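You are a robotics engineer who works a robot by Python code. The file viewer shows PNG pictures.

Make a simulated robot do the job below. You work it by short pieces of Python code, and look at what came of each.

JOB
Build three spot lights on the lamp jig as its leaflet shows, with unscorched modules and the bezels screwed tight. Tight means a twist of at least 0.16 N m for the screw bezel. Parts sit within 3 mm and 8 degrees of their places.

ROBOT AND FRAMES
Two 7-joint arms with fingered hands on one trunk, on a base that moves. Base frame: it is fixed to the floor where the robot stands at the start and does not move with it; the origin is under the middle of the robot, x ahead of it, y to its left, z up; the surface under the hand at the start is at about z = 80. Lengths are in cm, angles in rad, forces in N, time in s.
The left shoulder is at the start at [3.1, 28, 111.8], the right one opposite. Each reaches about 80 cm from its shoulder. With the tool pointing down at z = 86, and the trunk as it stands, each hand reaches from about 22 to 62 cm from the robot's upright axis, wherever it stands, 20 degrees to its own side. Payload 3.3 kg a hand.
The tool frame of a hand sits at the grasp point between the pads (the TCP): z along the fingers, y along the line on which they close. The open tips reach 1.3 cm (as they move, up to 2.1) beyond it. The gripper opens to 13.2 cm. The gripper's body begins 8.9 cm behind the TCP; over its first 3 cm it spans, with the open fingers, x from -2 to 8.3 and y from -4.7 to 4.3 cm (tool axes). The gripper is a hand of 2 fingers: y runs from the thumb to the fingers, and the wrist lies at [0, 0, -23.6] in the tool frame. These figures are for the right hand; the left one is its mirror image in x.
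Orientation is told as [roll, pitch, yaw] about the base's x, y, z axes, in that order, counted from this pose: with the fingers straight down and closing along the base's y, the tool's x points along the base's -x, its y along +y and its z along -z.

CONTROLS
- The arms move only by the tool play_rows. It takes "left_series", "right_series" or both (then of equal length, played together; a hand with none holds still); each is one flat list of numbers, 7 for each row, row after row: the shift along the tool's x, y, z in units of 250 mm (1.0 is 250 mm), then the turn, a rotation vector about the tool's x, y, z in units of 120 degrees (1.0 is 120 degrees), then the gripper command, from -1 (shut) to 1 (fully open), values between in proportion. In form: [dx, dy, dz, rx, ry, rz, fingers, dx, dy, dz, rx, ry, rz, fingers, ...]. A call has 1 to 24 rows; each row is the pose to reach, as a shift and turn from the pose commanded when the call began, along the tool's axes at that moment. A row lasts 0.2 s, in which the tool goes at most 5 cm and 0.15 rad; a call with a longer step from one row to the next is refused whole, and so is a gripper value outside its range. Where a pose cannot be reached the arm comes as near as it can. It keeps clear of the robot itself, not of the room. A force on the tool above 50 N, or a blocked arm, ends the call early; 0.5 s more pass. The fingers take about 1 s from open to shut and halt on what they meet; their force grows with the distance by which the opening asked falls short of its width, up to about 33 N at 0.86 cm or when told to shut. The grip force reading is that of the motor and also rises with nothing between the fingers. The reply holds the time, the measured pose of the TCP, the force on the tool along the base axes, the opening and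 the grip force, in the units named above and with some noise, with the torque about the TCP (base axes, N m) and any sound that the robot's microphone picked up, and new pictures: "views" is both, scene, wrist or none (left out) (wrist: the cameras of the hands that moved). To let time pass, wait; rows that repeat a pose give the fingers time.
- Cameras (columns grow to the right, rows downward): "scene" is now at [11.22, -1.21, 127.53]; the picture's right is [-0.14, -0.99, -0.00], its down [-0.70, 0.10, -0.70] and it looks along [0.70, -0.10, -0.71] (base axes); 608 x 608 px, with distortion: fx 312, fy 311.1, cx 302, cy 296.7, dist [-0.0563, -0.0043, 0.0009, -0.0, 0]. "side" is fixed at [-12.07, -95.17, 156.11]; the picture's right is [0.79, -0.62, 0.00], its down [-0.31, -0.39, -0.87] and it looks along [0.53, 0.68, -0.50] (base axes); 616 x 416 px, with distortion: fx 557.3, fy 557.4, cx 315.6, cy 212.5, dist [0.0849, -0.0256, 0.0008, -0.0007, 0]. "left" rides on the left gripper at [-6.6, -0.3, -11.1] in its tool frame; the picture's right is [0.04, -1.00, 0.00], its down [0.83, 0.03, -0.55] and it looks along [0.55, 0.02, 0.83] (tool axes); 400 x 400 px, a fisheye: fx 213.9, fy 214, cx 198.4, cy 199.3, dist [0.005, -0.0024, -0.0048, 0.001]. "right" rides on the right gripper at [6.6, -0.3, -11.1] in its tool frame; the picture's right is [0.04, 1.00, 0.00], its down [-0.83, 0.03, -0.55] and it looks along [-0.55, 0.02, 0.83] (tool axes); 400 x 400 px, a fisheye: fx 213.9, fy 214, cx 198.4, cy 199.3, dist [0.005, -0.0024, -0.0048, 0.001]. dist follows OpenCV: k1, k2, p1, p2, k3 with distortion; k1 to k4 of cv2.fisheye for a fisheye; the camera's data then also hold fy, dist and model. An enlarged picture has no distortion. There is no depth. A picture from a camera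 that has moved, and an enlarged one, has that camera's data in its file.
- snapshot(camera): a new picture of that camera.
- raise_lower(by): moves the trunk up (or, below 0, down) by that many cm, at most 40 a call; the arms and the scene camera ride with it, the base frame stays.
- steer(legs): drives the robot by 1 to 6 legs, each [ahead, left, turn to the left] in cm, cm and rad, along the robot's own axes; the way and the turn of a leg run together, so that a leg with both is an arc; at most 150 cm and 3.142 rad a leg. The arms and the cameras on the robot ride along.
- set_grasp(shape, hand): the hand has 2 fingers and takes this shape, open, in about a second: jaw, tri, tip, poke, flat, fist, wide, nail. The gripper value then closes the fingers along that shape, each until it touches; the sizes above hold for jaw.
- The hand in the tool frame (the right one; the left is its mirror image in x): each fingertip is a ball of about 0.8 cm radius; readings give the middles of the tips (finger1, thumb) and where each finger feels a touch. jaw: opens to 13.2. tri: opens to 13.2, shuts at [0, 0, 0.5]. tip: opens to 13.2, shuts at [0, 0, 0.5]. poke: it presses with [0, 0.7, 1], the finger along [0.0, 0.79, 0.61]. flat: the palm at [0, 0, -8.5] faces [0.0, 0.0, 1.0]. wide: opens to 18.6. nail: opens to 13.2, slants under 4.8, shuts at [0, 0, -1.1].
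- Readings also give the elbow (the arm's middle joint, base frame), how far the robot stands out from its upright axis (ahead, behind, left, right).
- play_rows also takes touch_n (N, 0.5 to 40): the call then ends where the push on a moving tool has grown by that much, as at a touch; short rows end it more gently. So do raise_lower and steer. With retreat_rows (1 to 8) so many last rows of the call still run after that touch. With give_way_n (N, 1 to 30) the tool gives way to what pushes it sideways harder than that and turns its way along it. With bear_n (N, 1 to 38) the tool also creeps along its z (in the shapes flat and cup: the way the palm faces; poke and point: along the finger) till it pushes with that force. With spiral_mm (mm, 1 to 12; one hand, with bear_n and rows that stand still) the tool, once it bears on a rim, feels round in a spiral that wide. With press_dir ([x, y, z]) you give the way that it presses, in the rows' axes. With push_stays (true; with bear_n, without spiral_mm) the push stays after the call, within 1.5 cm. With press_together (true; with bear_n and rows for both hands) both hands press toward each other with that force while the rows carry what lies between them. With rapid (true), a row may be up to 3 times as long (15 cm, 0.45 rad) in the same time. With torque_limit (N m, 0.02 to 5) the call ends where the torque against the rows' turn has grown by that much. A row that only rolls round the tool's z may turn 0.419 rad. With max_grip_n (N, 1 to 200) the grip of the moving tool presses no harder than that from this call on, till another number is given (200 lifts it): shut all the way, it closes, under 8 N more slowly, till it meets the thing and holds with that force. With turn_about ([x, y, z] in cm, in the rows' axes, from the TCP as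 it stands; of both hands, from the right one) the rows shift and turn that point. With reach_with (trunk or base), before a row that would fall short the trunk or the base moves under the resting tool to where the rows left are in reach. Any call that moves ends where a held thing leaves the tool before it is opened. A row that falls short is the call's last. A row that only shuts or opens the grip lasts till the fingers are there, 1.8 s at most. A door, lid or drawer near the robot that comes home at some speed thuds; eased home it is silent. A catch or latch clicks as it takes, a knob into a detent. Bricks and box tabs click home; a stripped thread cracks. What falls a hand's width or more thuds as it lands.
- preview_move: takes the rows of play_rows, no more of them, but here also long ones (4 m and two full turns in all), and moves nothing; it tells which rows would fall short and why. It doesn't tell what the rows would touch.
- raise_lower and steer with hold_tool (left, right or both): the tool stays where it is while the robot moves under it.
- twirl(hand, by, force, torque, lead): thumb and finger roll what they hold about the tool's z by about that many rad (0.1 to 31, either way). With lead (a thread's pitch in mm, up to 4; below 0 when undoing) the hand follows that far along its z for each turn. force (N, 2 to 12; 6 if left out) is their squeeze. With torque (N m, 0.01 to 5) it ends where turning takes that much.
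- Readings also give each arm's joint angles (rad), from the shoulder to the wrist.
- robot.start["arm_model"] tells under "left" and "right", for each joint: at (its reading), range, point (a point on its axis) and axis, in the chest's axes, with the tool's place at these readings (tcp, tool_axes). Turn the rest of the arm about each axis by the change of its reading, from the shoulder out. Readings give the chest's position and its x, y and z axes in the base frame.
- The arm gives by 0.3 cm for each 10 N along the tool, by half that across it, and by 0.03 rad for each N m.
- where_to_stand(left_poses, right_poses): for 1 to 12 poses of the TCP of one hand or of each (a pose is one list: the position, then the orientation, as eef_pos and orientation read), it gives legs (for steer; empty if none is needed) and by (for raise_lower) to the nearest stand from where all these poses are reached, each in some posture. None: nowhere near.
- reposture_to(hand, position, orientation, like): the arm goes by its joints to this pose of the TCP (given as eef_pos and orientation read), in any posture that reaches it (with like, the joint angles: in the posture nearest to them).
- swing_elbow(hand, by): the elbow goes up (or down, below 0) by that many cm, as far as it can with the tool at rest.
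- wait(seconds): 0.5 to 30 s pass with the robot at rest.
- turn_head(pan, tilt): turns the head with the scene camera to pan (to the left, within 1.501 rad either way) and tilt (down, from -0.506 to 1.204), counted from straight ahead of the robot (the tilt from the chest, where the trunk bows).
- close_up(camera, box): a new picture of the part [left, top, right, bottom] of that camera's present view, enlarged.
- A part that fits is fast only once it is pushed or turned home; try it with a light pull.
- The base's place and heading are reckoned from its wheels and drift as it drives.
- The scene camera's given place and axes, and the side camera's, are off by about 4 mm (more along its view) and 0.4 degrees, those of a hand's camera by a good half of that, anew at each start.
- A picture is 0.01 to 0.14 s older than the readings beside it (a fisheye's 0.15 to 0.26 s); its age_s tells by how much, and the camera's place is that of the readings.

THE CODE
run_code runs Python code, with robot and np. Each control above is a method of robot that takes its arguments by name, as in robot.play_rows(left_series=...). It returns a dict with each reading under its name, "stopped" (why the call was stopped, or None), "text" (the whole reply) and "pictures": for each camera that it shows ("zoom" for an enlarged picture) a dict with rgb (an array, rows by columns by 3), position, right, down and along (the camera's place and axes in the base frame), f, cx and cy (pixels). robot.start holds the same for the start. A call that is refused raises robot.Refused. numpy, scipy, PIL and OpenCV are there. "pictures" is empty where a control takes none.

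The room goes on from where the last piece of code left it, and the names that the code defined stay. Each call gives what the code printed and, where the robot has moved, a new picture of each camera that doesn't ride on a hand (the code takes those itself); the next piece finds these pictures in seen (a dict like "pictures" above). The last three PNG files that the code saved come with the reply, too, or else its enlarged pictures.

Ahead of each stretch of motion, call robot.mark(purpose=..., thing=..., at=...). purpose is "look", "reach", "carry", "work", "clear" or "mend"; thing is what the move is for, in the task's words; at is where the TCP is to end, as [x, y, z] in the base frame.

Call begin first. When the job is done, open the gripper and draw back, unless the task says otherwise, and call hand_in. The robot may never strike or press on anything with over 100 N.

Request:
begin()

```text
The code runs in /workdir/runs/start0.
clock: 0.0
left_eef_pos: [40.23, 8.05, 111.21]
left_orientation: [0.0, 0.002, 0.0]
left_force: [0.0, 0.2, -0.5]
left_torque: [0.0, -0.01, -0.01]
left_grip_width: 13.18
left_grasp_force: 0.1
left_shape: jaw
left_fingertips: [[0.04, 7.31, 0.5], [0.04, -7.54, 0.52]]
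left_joint angles: [2.679, -0.267, -2.423, 1.077, -1.178, 1.405, -2.0]
left_elbow: [18.8, 18.62, 134.62]
right_eef_pos: [36.18, -19.35, 113.41]
right_orientation: [-0.001, 0.0, 0.0]
right_force: [0.0, 0.0, -0.2]
right_torque: [0.02, 0.01, -0.02]
right_grip_width: 13.18
right_grasp_force: 0.0
right_shape: jaw
right_fingertips: [[-0.08, 7.4, 0.48], [-0.02, -7.33, 0.5]]
right_joint angles: [2.794, 0.112, -2.278, 1.422, -1.463, 1.196, 0.922]
right_elbow: [15.83, -29.23, 138.15]
trunk travel left (down, up): [-40.0, 36.1]
robot x, y, heading: [-0.35, -0.12, -0.003]
stands out: [49.3, 28.0, 34.3, 36.3]
chest position: [1.53, -0.01, 111.85]
chest axes: [[0.9985, 0.0, -0.0554], [0.0, 1.0, 0.0006], [0.0554, -0.0006, 0.9985]]
head pan, tilt: [-0.138, 0.785]
at 0 s; pictures: scene, side
```

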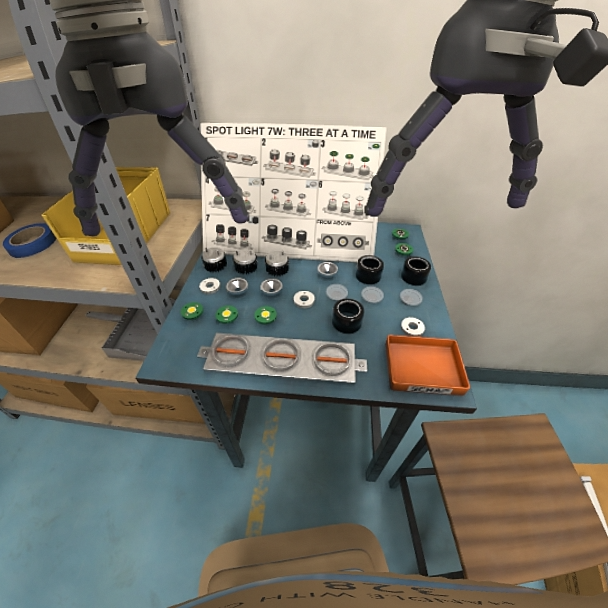

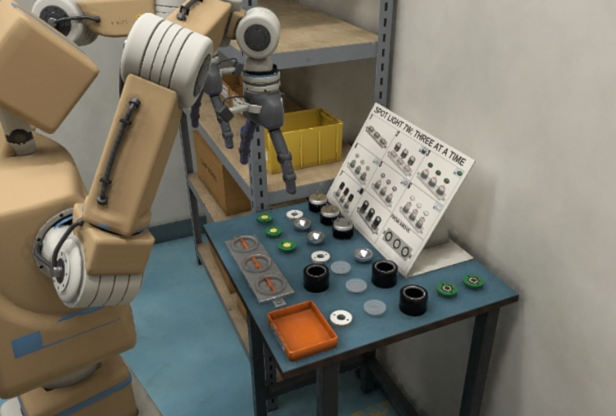

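```python
print(robot.start.keys())
r=robot.close_up(camera="scene", box=[195,115,395,265])
print(r['text'])
r=robot.close_up(camera="side", box=[320,95,480,280])
```

```text
dict_keys(['stopped', 'text', 'clock', 'left_eef_pos', 'left_orientation', 'left_force', 'left_torque', 'left_grip_width', 'left_grasp_force', 'left_shape', 'left_fingertips', 'left_joint angles', 'left_elbow', 'right_eef_pos', 'right_orientation', 'right_force', 'right_torque', 'right_grip_width', 'right_grasp_force', 'right_shape', 'right_fingertips', 'right_joint angles', 'right_elbow', 'trunk travel left (down, up)', 'robot x, y, heading', 'stands out', 'chest position', 'chest axes', 'head pan, tilt', 'pictures', 'arm_model'])
2.95 times; it has an f, cx and cy of its own
at 0 s; pictures: 002_zoom.png, 003_zoom.png
```

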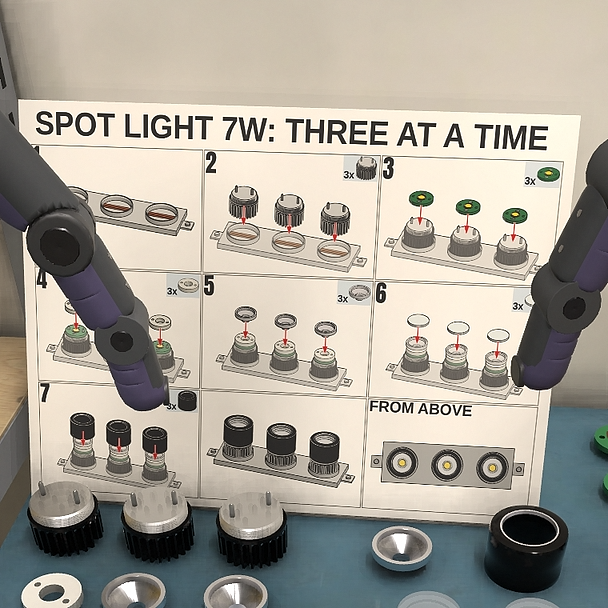

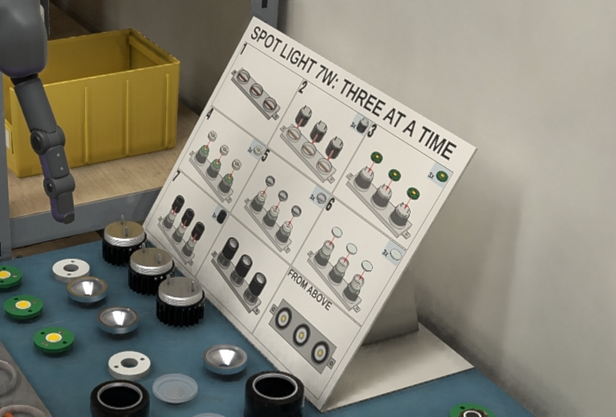

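```python
from PIL import Image
def save(rgb,name,scale=1):
    im=Image.fromarray(np.asarray(rgb).astype(np.uint8))
    if scale!=1: im=im.resize((int(im.width*scale),int(im.height*scale)),Image.LANCZOS)
    im.save(name)
r=robot.close_up(camera="scene", box=[258,135,322,199]); save(r['pictures']['zoom']['rgb'],'a.png',1.5)
r=robot.close_up(camera="scene", box=[318,135,382,199]); save(r['pictures']['zoom']['rgb'],'b.png',1.5)
r=robot.close_up(camera="scene", box=[258,175,322,239]); save(r['pictures']['zoom']['rgb'],'c.png',1.5)
print(r['text']); print({k:v for k,v in r['pictures']['zoom'].items() if k!='rgb'})
print({k:v for k,v in robot.start['pictures']['scene'].items() if k!='rgb'})
print(robot.start['arm_model'])
```

```text
9.30 times; it has an f, cx and cy of its own
{'position': array([ 11.22,  -1.21, 127.53]), 'right': array([-1.373e-01, -9.905e-01, -2.000e-04]), 'down': array([-0.7026,  0.0975, -0.7048]), 'along': array([ 0.6982, -0.0967, -0.7094]), 'f': 2900.4, 'cx': 416.7, 'cy': 1146.9, 'age_s': 0.02}
{'position': array([ 11.22,  -1.21, 127.53]), 'right': array([-1.373e-01, -9.905e-01, -2.000e-04]), 'down': array([-0.7026,  0.0975, -0.7048]), 'along': array([ 0.6982, -0.0967, -0.7094]), 'f': 312.0, 'cx': 302.0, 'cy': 296.7, 'fy': 311.1, 'dist': array([-0.0563, -0.0043,  0.0009, -0.    ,  0.    ]), 'model': 'radial', 'age_s': 0.02}
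{'left': {'at': [2.67856, -0.26651, -2.42322, 1.07722, -1.17827, 1.40412, -1.99927], 'range': [[-1.15192, 2.96706], [-0.40143, 2.56563], [-2.56563, 2.56563], [0.03491, 2.51327], [-1.46608, 1.46608], [-2.00713, 2.00713], [-3.00197, 3.00197]], 'point': [[1.61, 21.49, 0.07], [1.61, 28.09, 0.06], [5.35, 25.8, 7.62], [15.77, 18.64, 23.86], [30.47, 5.3, 26.26], [36.88, 8.19, 25.45], [37.2, 8.19, 19.96]], 'axis': [[0.0, -1.0, 0.0006], [-0.8962, 0.0003, 0.4436], [-0.4279, 0.2629, -0.8647], [0.6778, 0.7262, -0.1147], [-0.0936, -0.0695, -0.9932], [-0.4145, 0.9097, -0.0246], [-0.0578, 0.0006, 0.9983]], 'slides': [False, False, False, False, False, False, False], 'tcp': [38.25, 8.18, 1.86], 'tool_axes': [[-0.9983, 0.0003, -0.0578], [0.0003, 1.0, -0.0006], [0.0578, -0.0006, -0.9983]]}, 'right': {'at': [2.79462, 0.11135, -2.27713, 1.42297, -1.46328, 1.1959, 0.92153], 'range': [[-1.15192, 2.96706], [-0.40143, 2.56563], [-2.56563, 2.56563], [0.03491, 2.51327], [-1.46608, 1.46608], [-2.00713, 2.00713], [-3.00197, 3.00197]], 'point': [[1.61, -21.34, 0.09], [1.61, -27.95, 0.1], [4.53, -28.92, 8.27], [13.17, -29.03, 26.95], [27.34, -15.17, 29.63], [32.73, -19.16, 27.35], [33.05, -19.16, 21.86]], 'axis': [[0.0, -1.0, 0.0006], [0.9416, -0.0003, -0.3368], [0.3347, -0.1106, 0.9358], [-0.692, 0.6452, 0.3237], [0.2368, -0.2207, 0.9462], [0.6038, 0.7964, 0.0347], [0.0584, -0.0008, -0.9983]], 'slides': [False, False, False, False, False, False, False], 'tcp': [34.11, -19.17, 3.76], 'tool_axes': [[-0.9983, 0.0002, -0.0584], [0.0003, 1.0, -0.0008], [0.0584, -0.0008, -0.9983]]}}
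at 0 s; pictures: a.png, b.png, c.png
```

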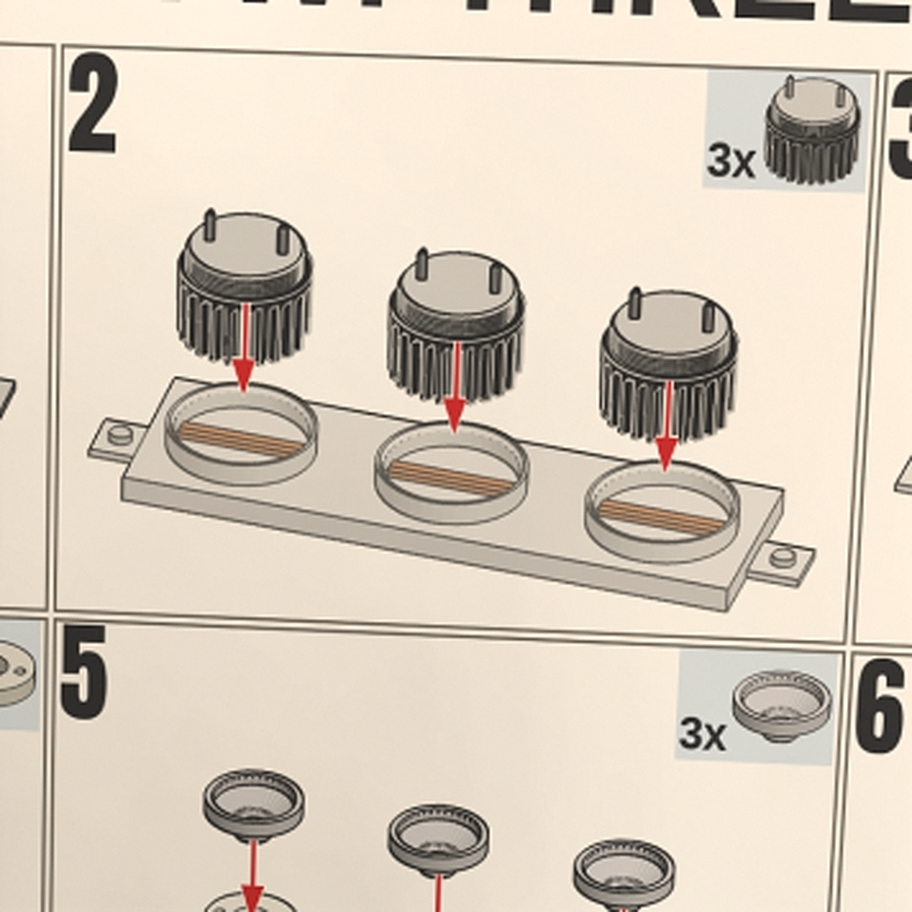

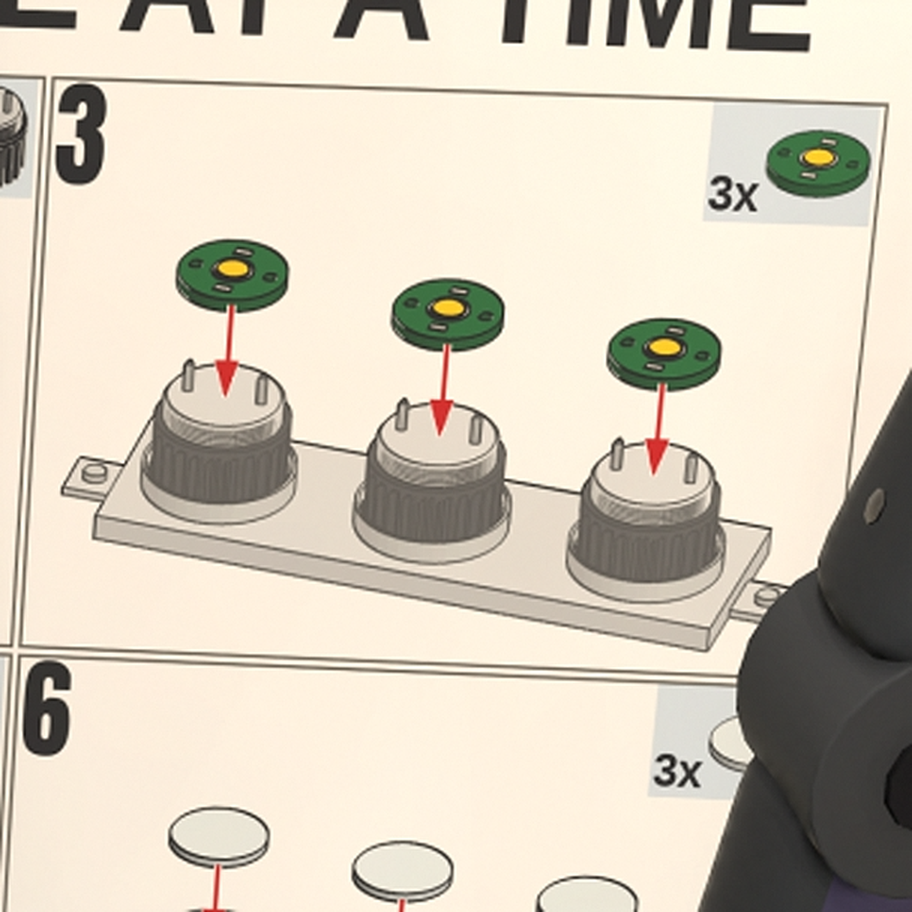

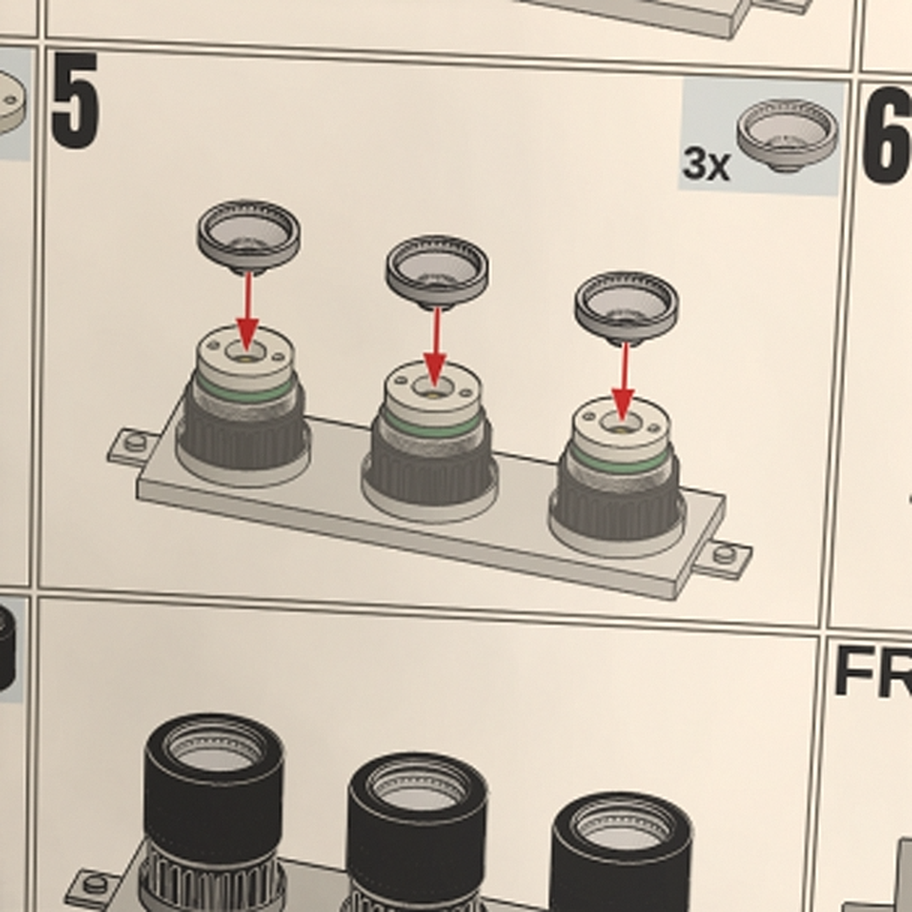

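```python
r=robot.close_up(camera="scene", box=[200,175,264,239]); save(r['pictures']['zoom']['rgb'],'a.png',1.5)
r=robot.close_up(camera="scene", box=[200,205,264,269]); save(r['pictures']['zoom']['rgb'],'b.png',1.5)
r=robot.close_up(camera="scene", box=[312,190,382,260]); save(r['pictures']['zoom']['rgb'],'c.png',1.5)
```

```text
at 0 s; pictures: a.png, b.png, c.png
```

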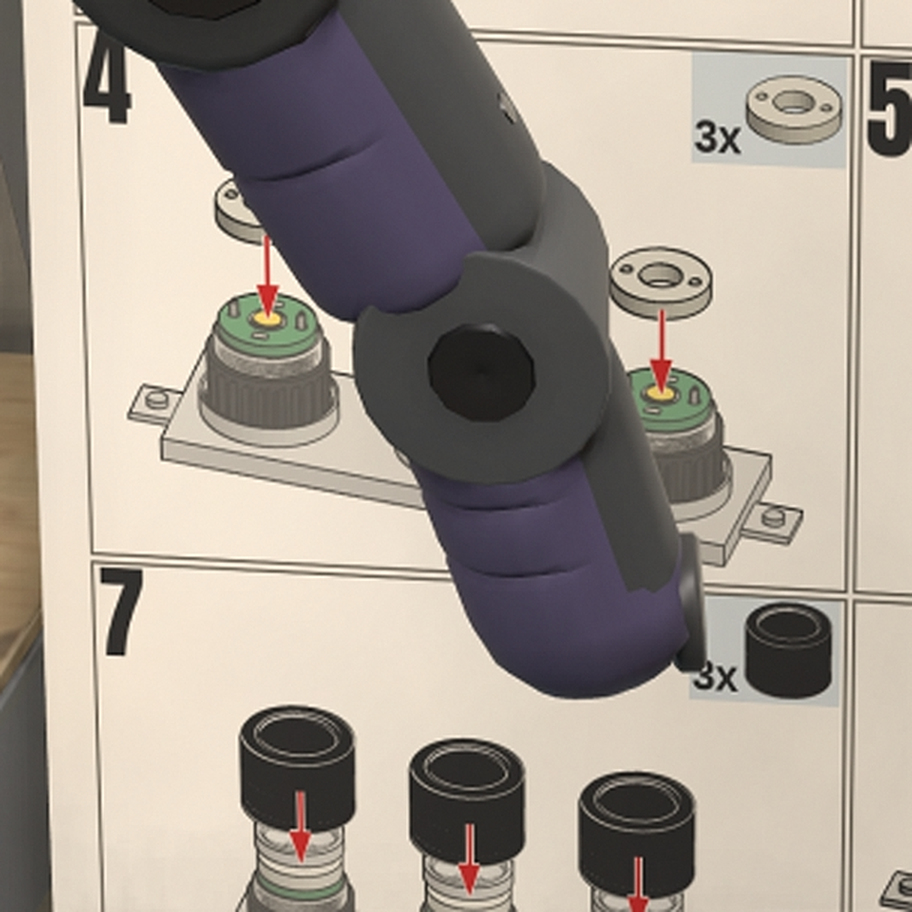

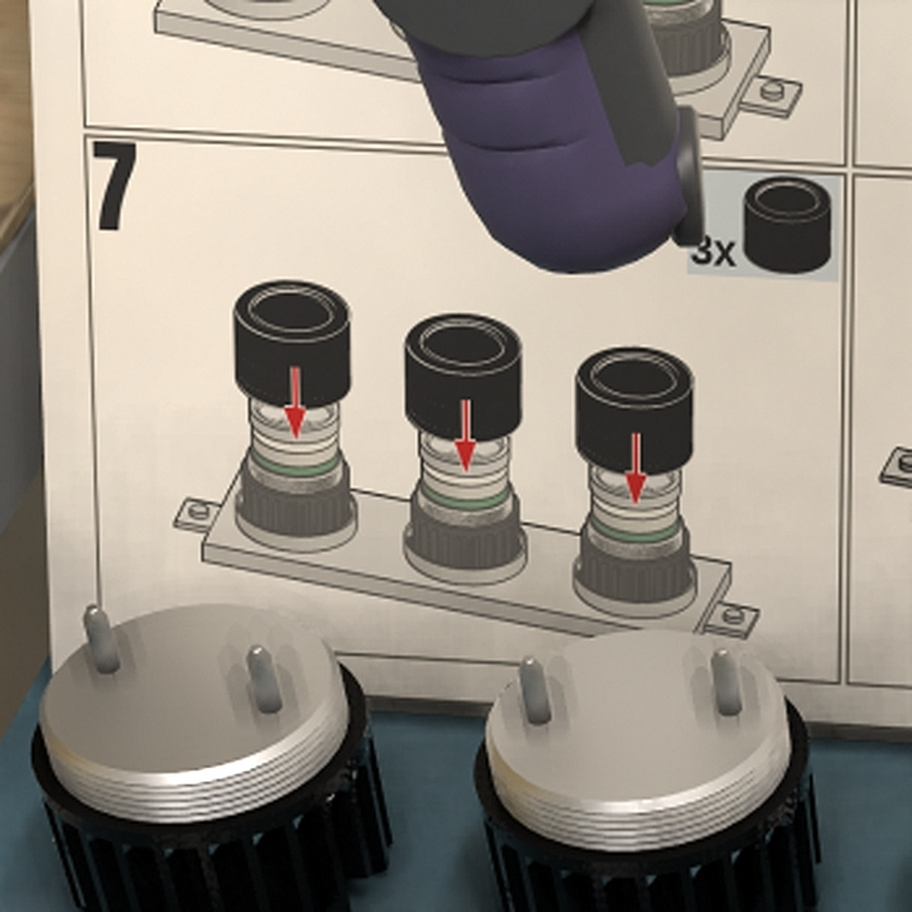

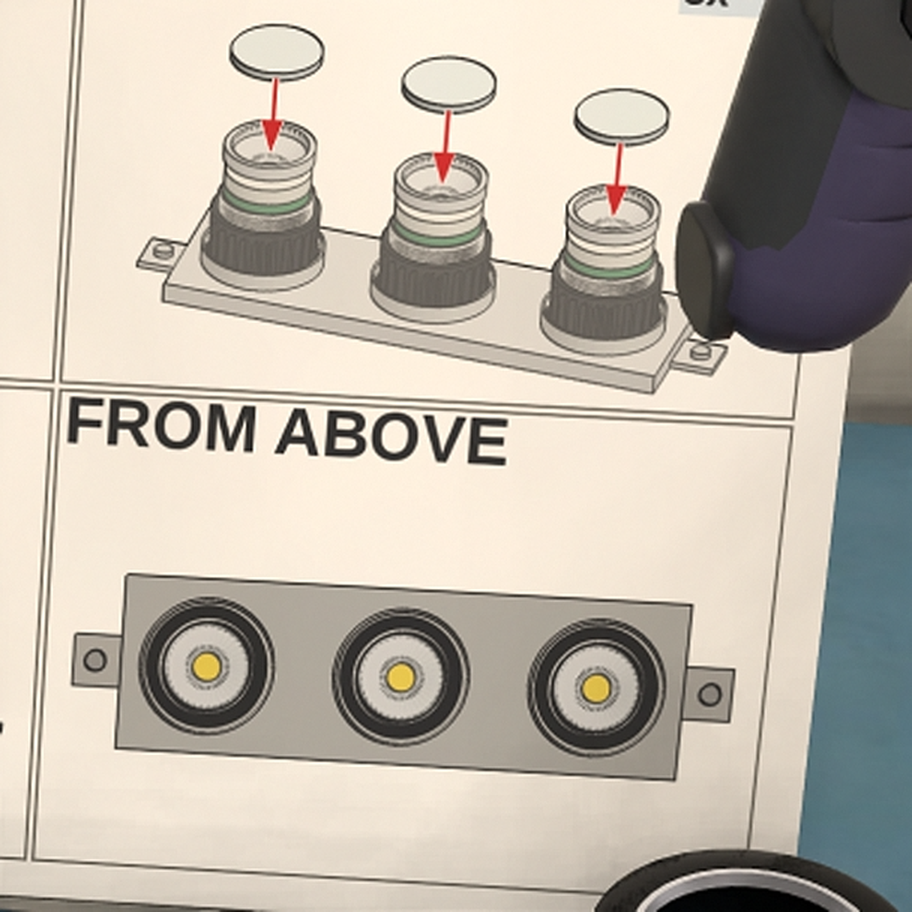

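```python
r=robot.close_up(camera="scene", box=[175,235,295,355]); save(r['pictures']['zoom']['rgb'],'a.png',1.5)
r=robot.close_up(camera="scene", box=[285,215,445,375]); save(r['pictures']['zoom']['rgb'],'b.png',1.5)
r=robot.close_up(camera="scene", box=[190,275,380,465]); save(r['pictures']['zoom']['rgb'],'c.png',1.5)
```

```text
at 0 s; pictures: a.png, b.png, c.png
```

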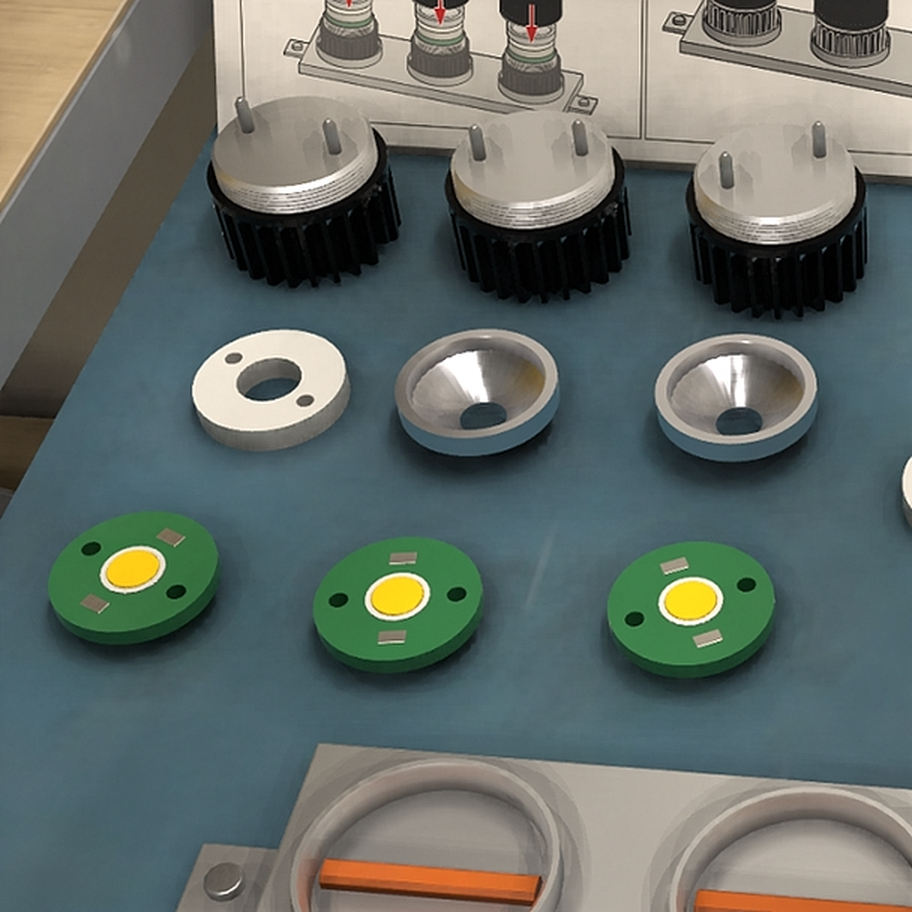

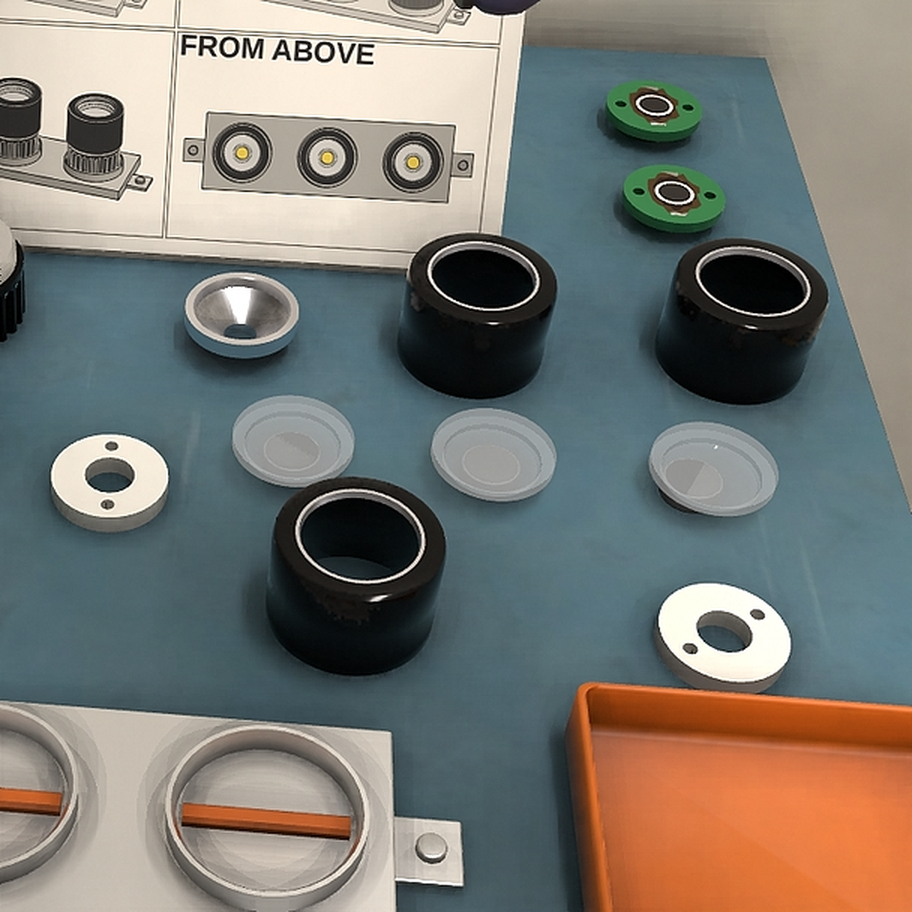

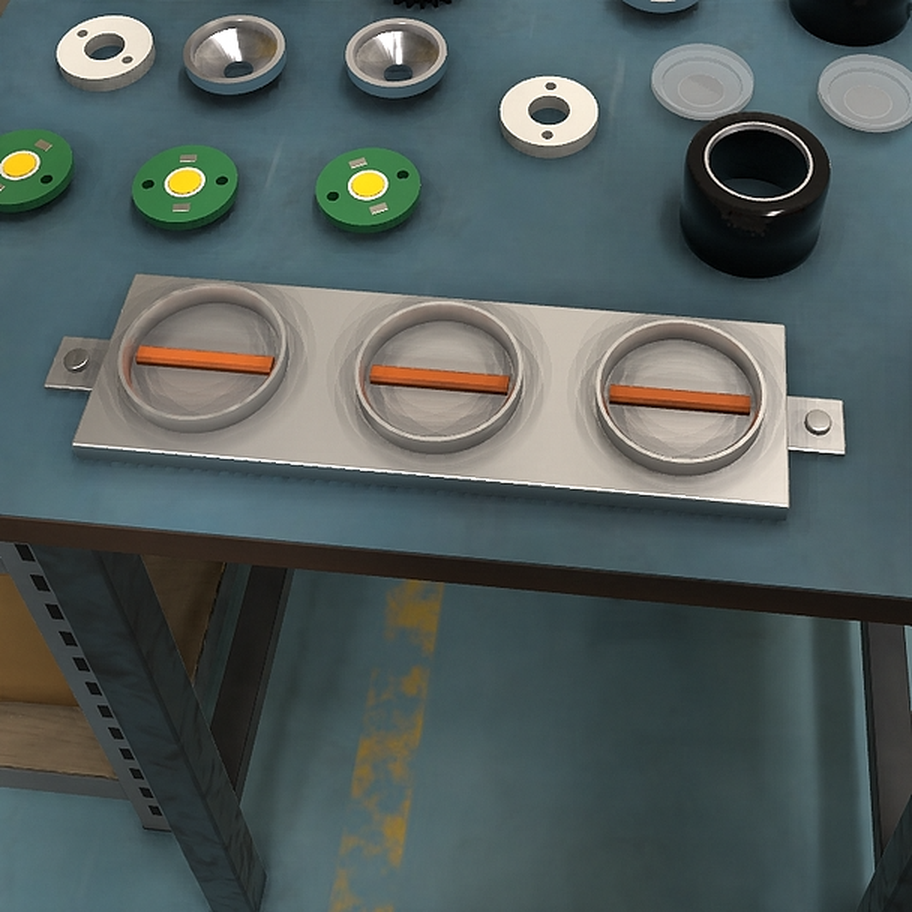

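```python
Z={}
def zoom(cam,box,name=None,scale=1.5):
    r=robot.close_up(camera=cam, box=list(box)); p=r['pictures']['zoom']
    if name:
        save(p['rgb'],name+'.png',scale); p['scale']=scale; Z[name]=p
    return p
p=zoom('side',[215,185,365,285],'s1',2)
p=zoom('side',[215,225,365,325],'s2',2)
p=zoom('side',[290,240,440,340],'s3',2)
print(p['rgb'].shape,p['f'])
```

```text
(417, 616, 3) 2297.0
at 0 s; pictures: s1.png, s2.png, s3.png
```

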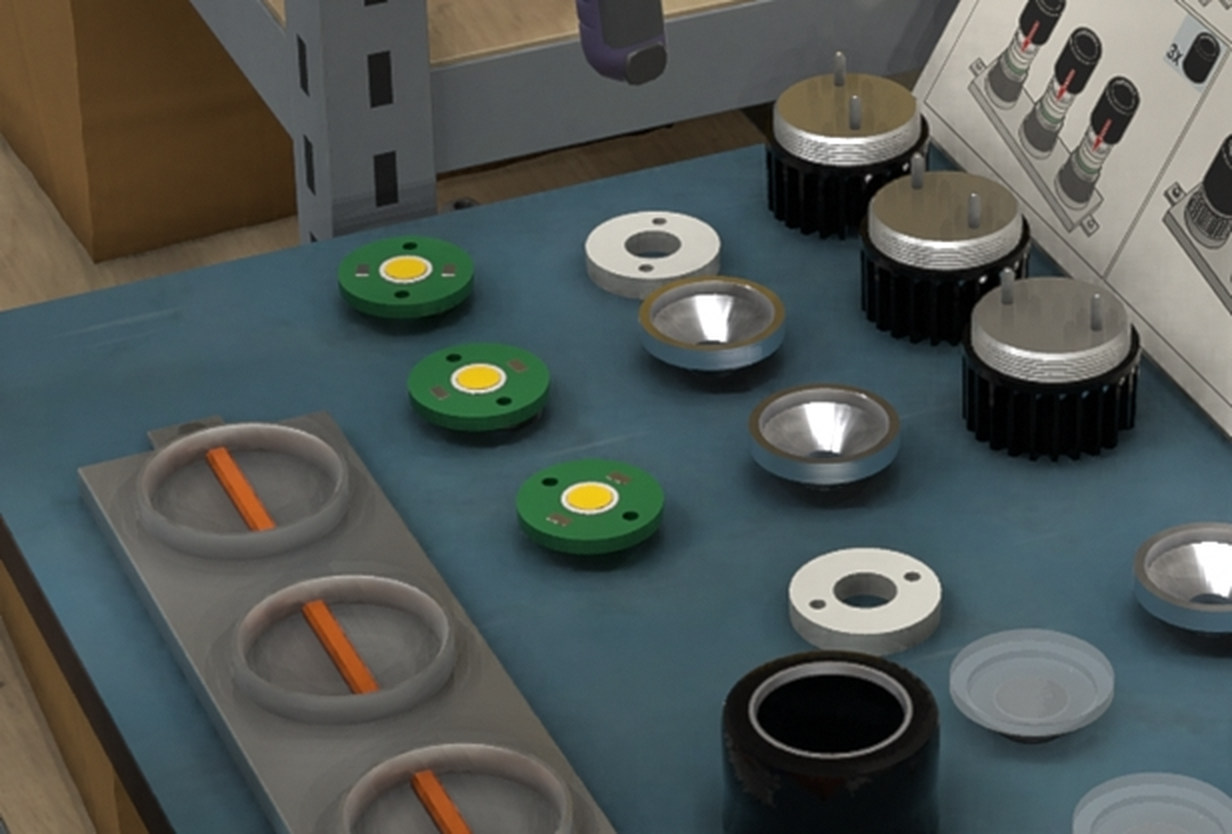

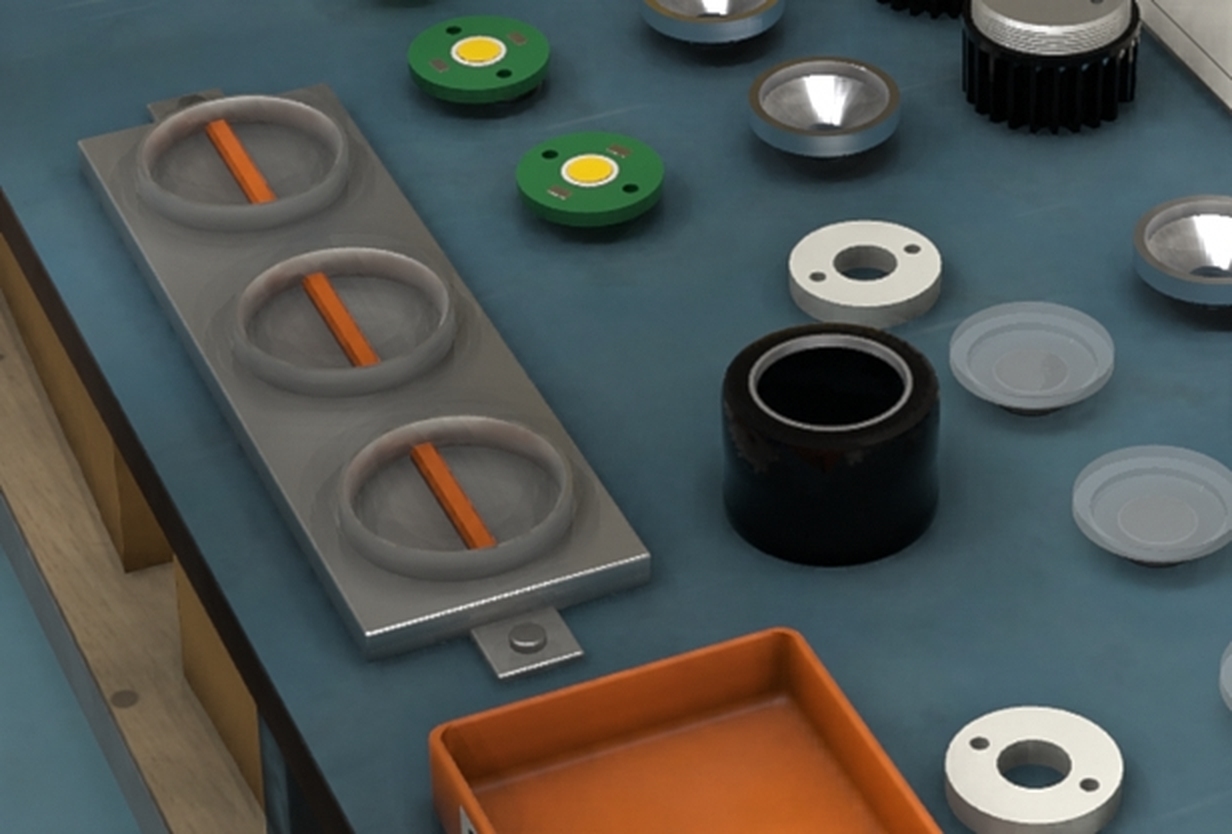

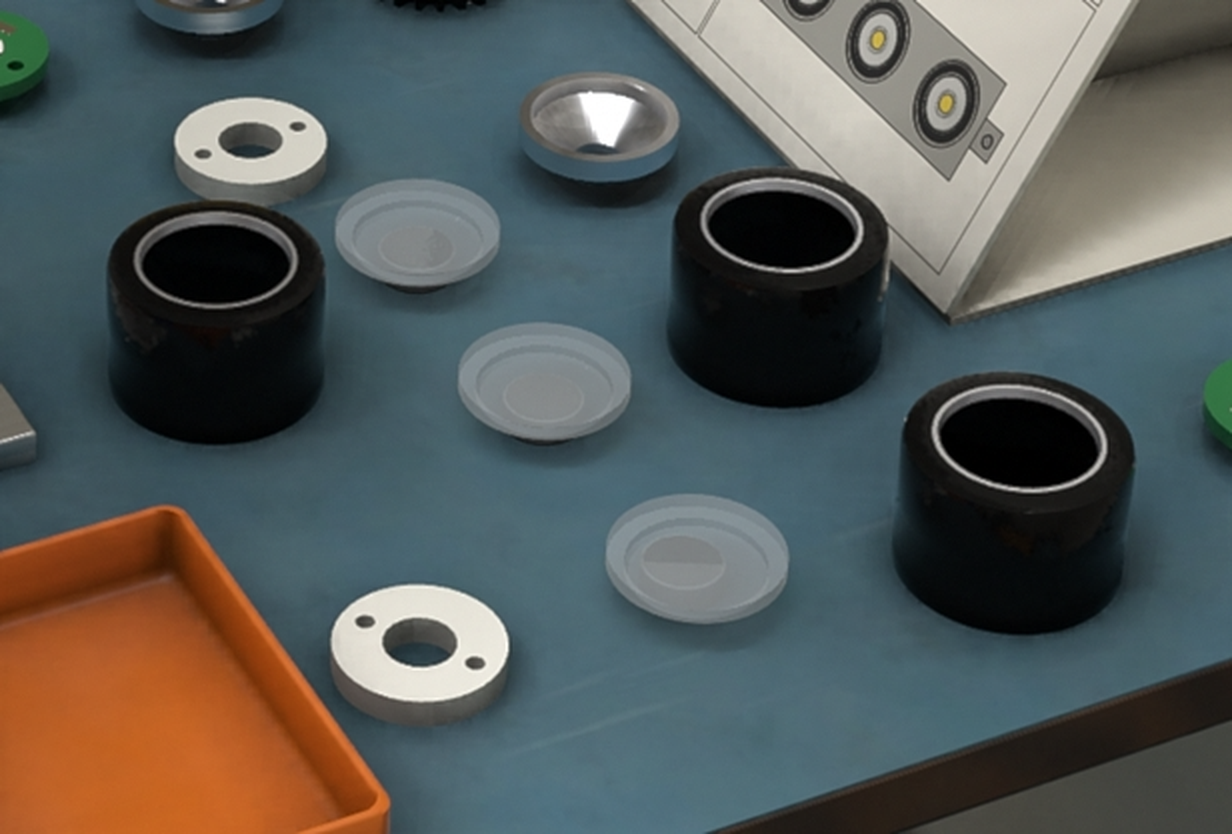

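```python
zoom('scene',[175,235,295,355],'c1',2)
zoom('scene',[285,235,435,385],'c2',2)
zoom('scene',[195,270,370,445],'c3',2);
```

```text
at 0 s; pictures: c1.png, c2.png, c3.png
```

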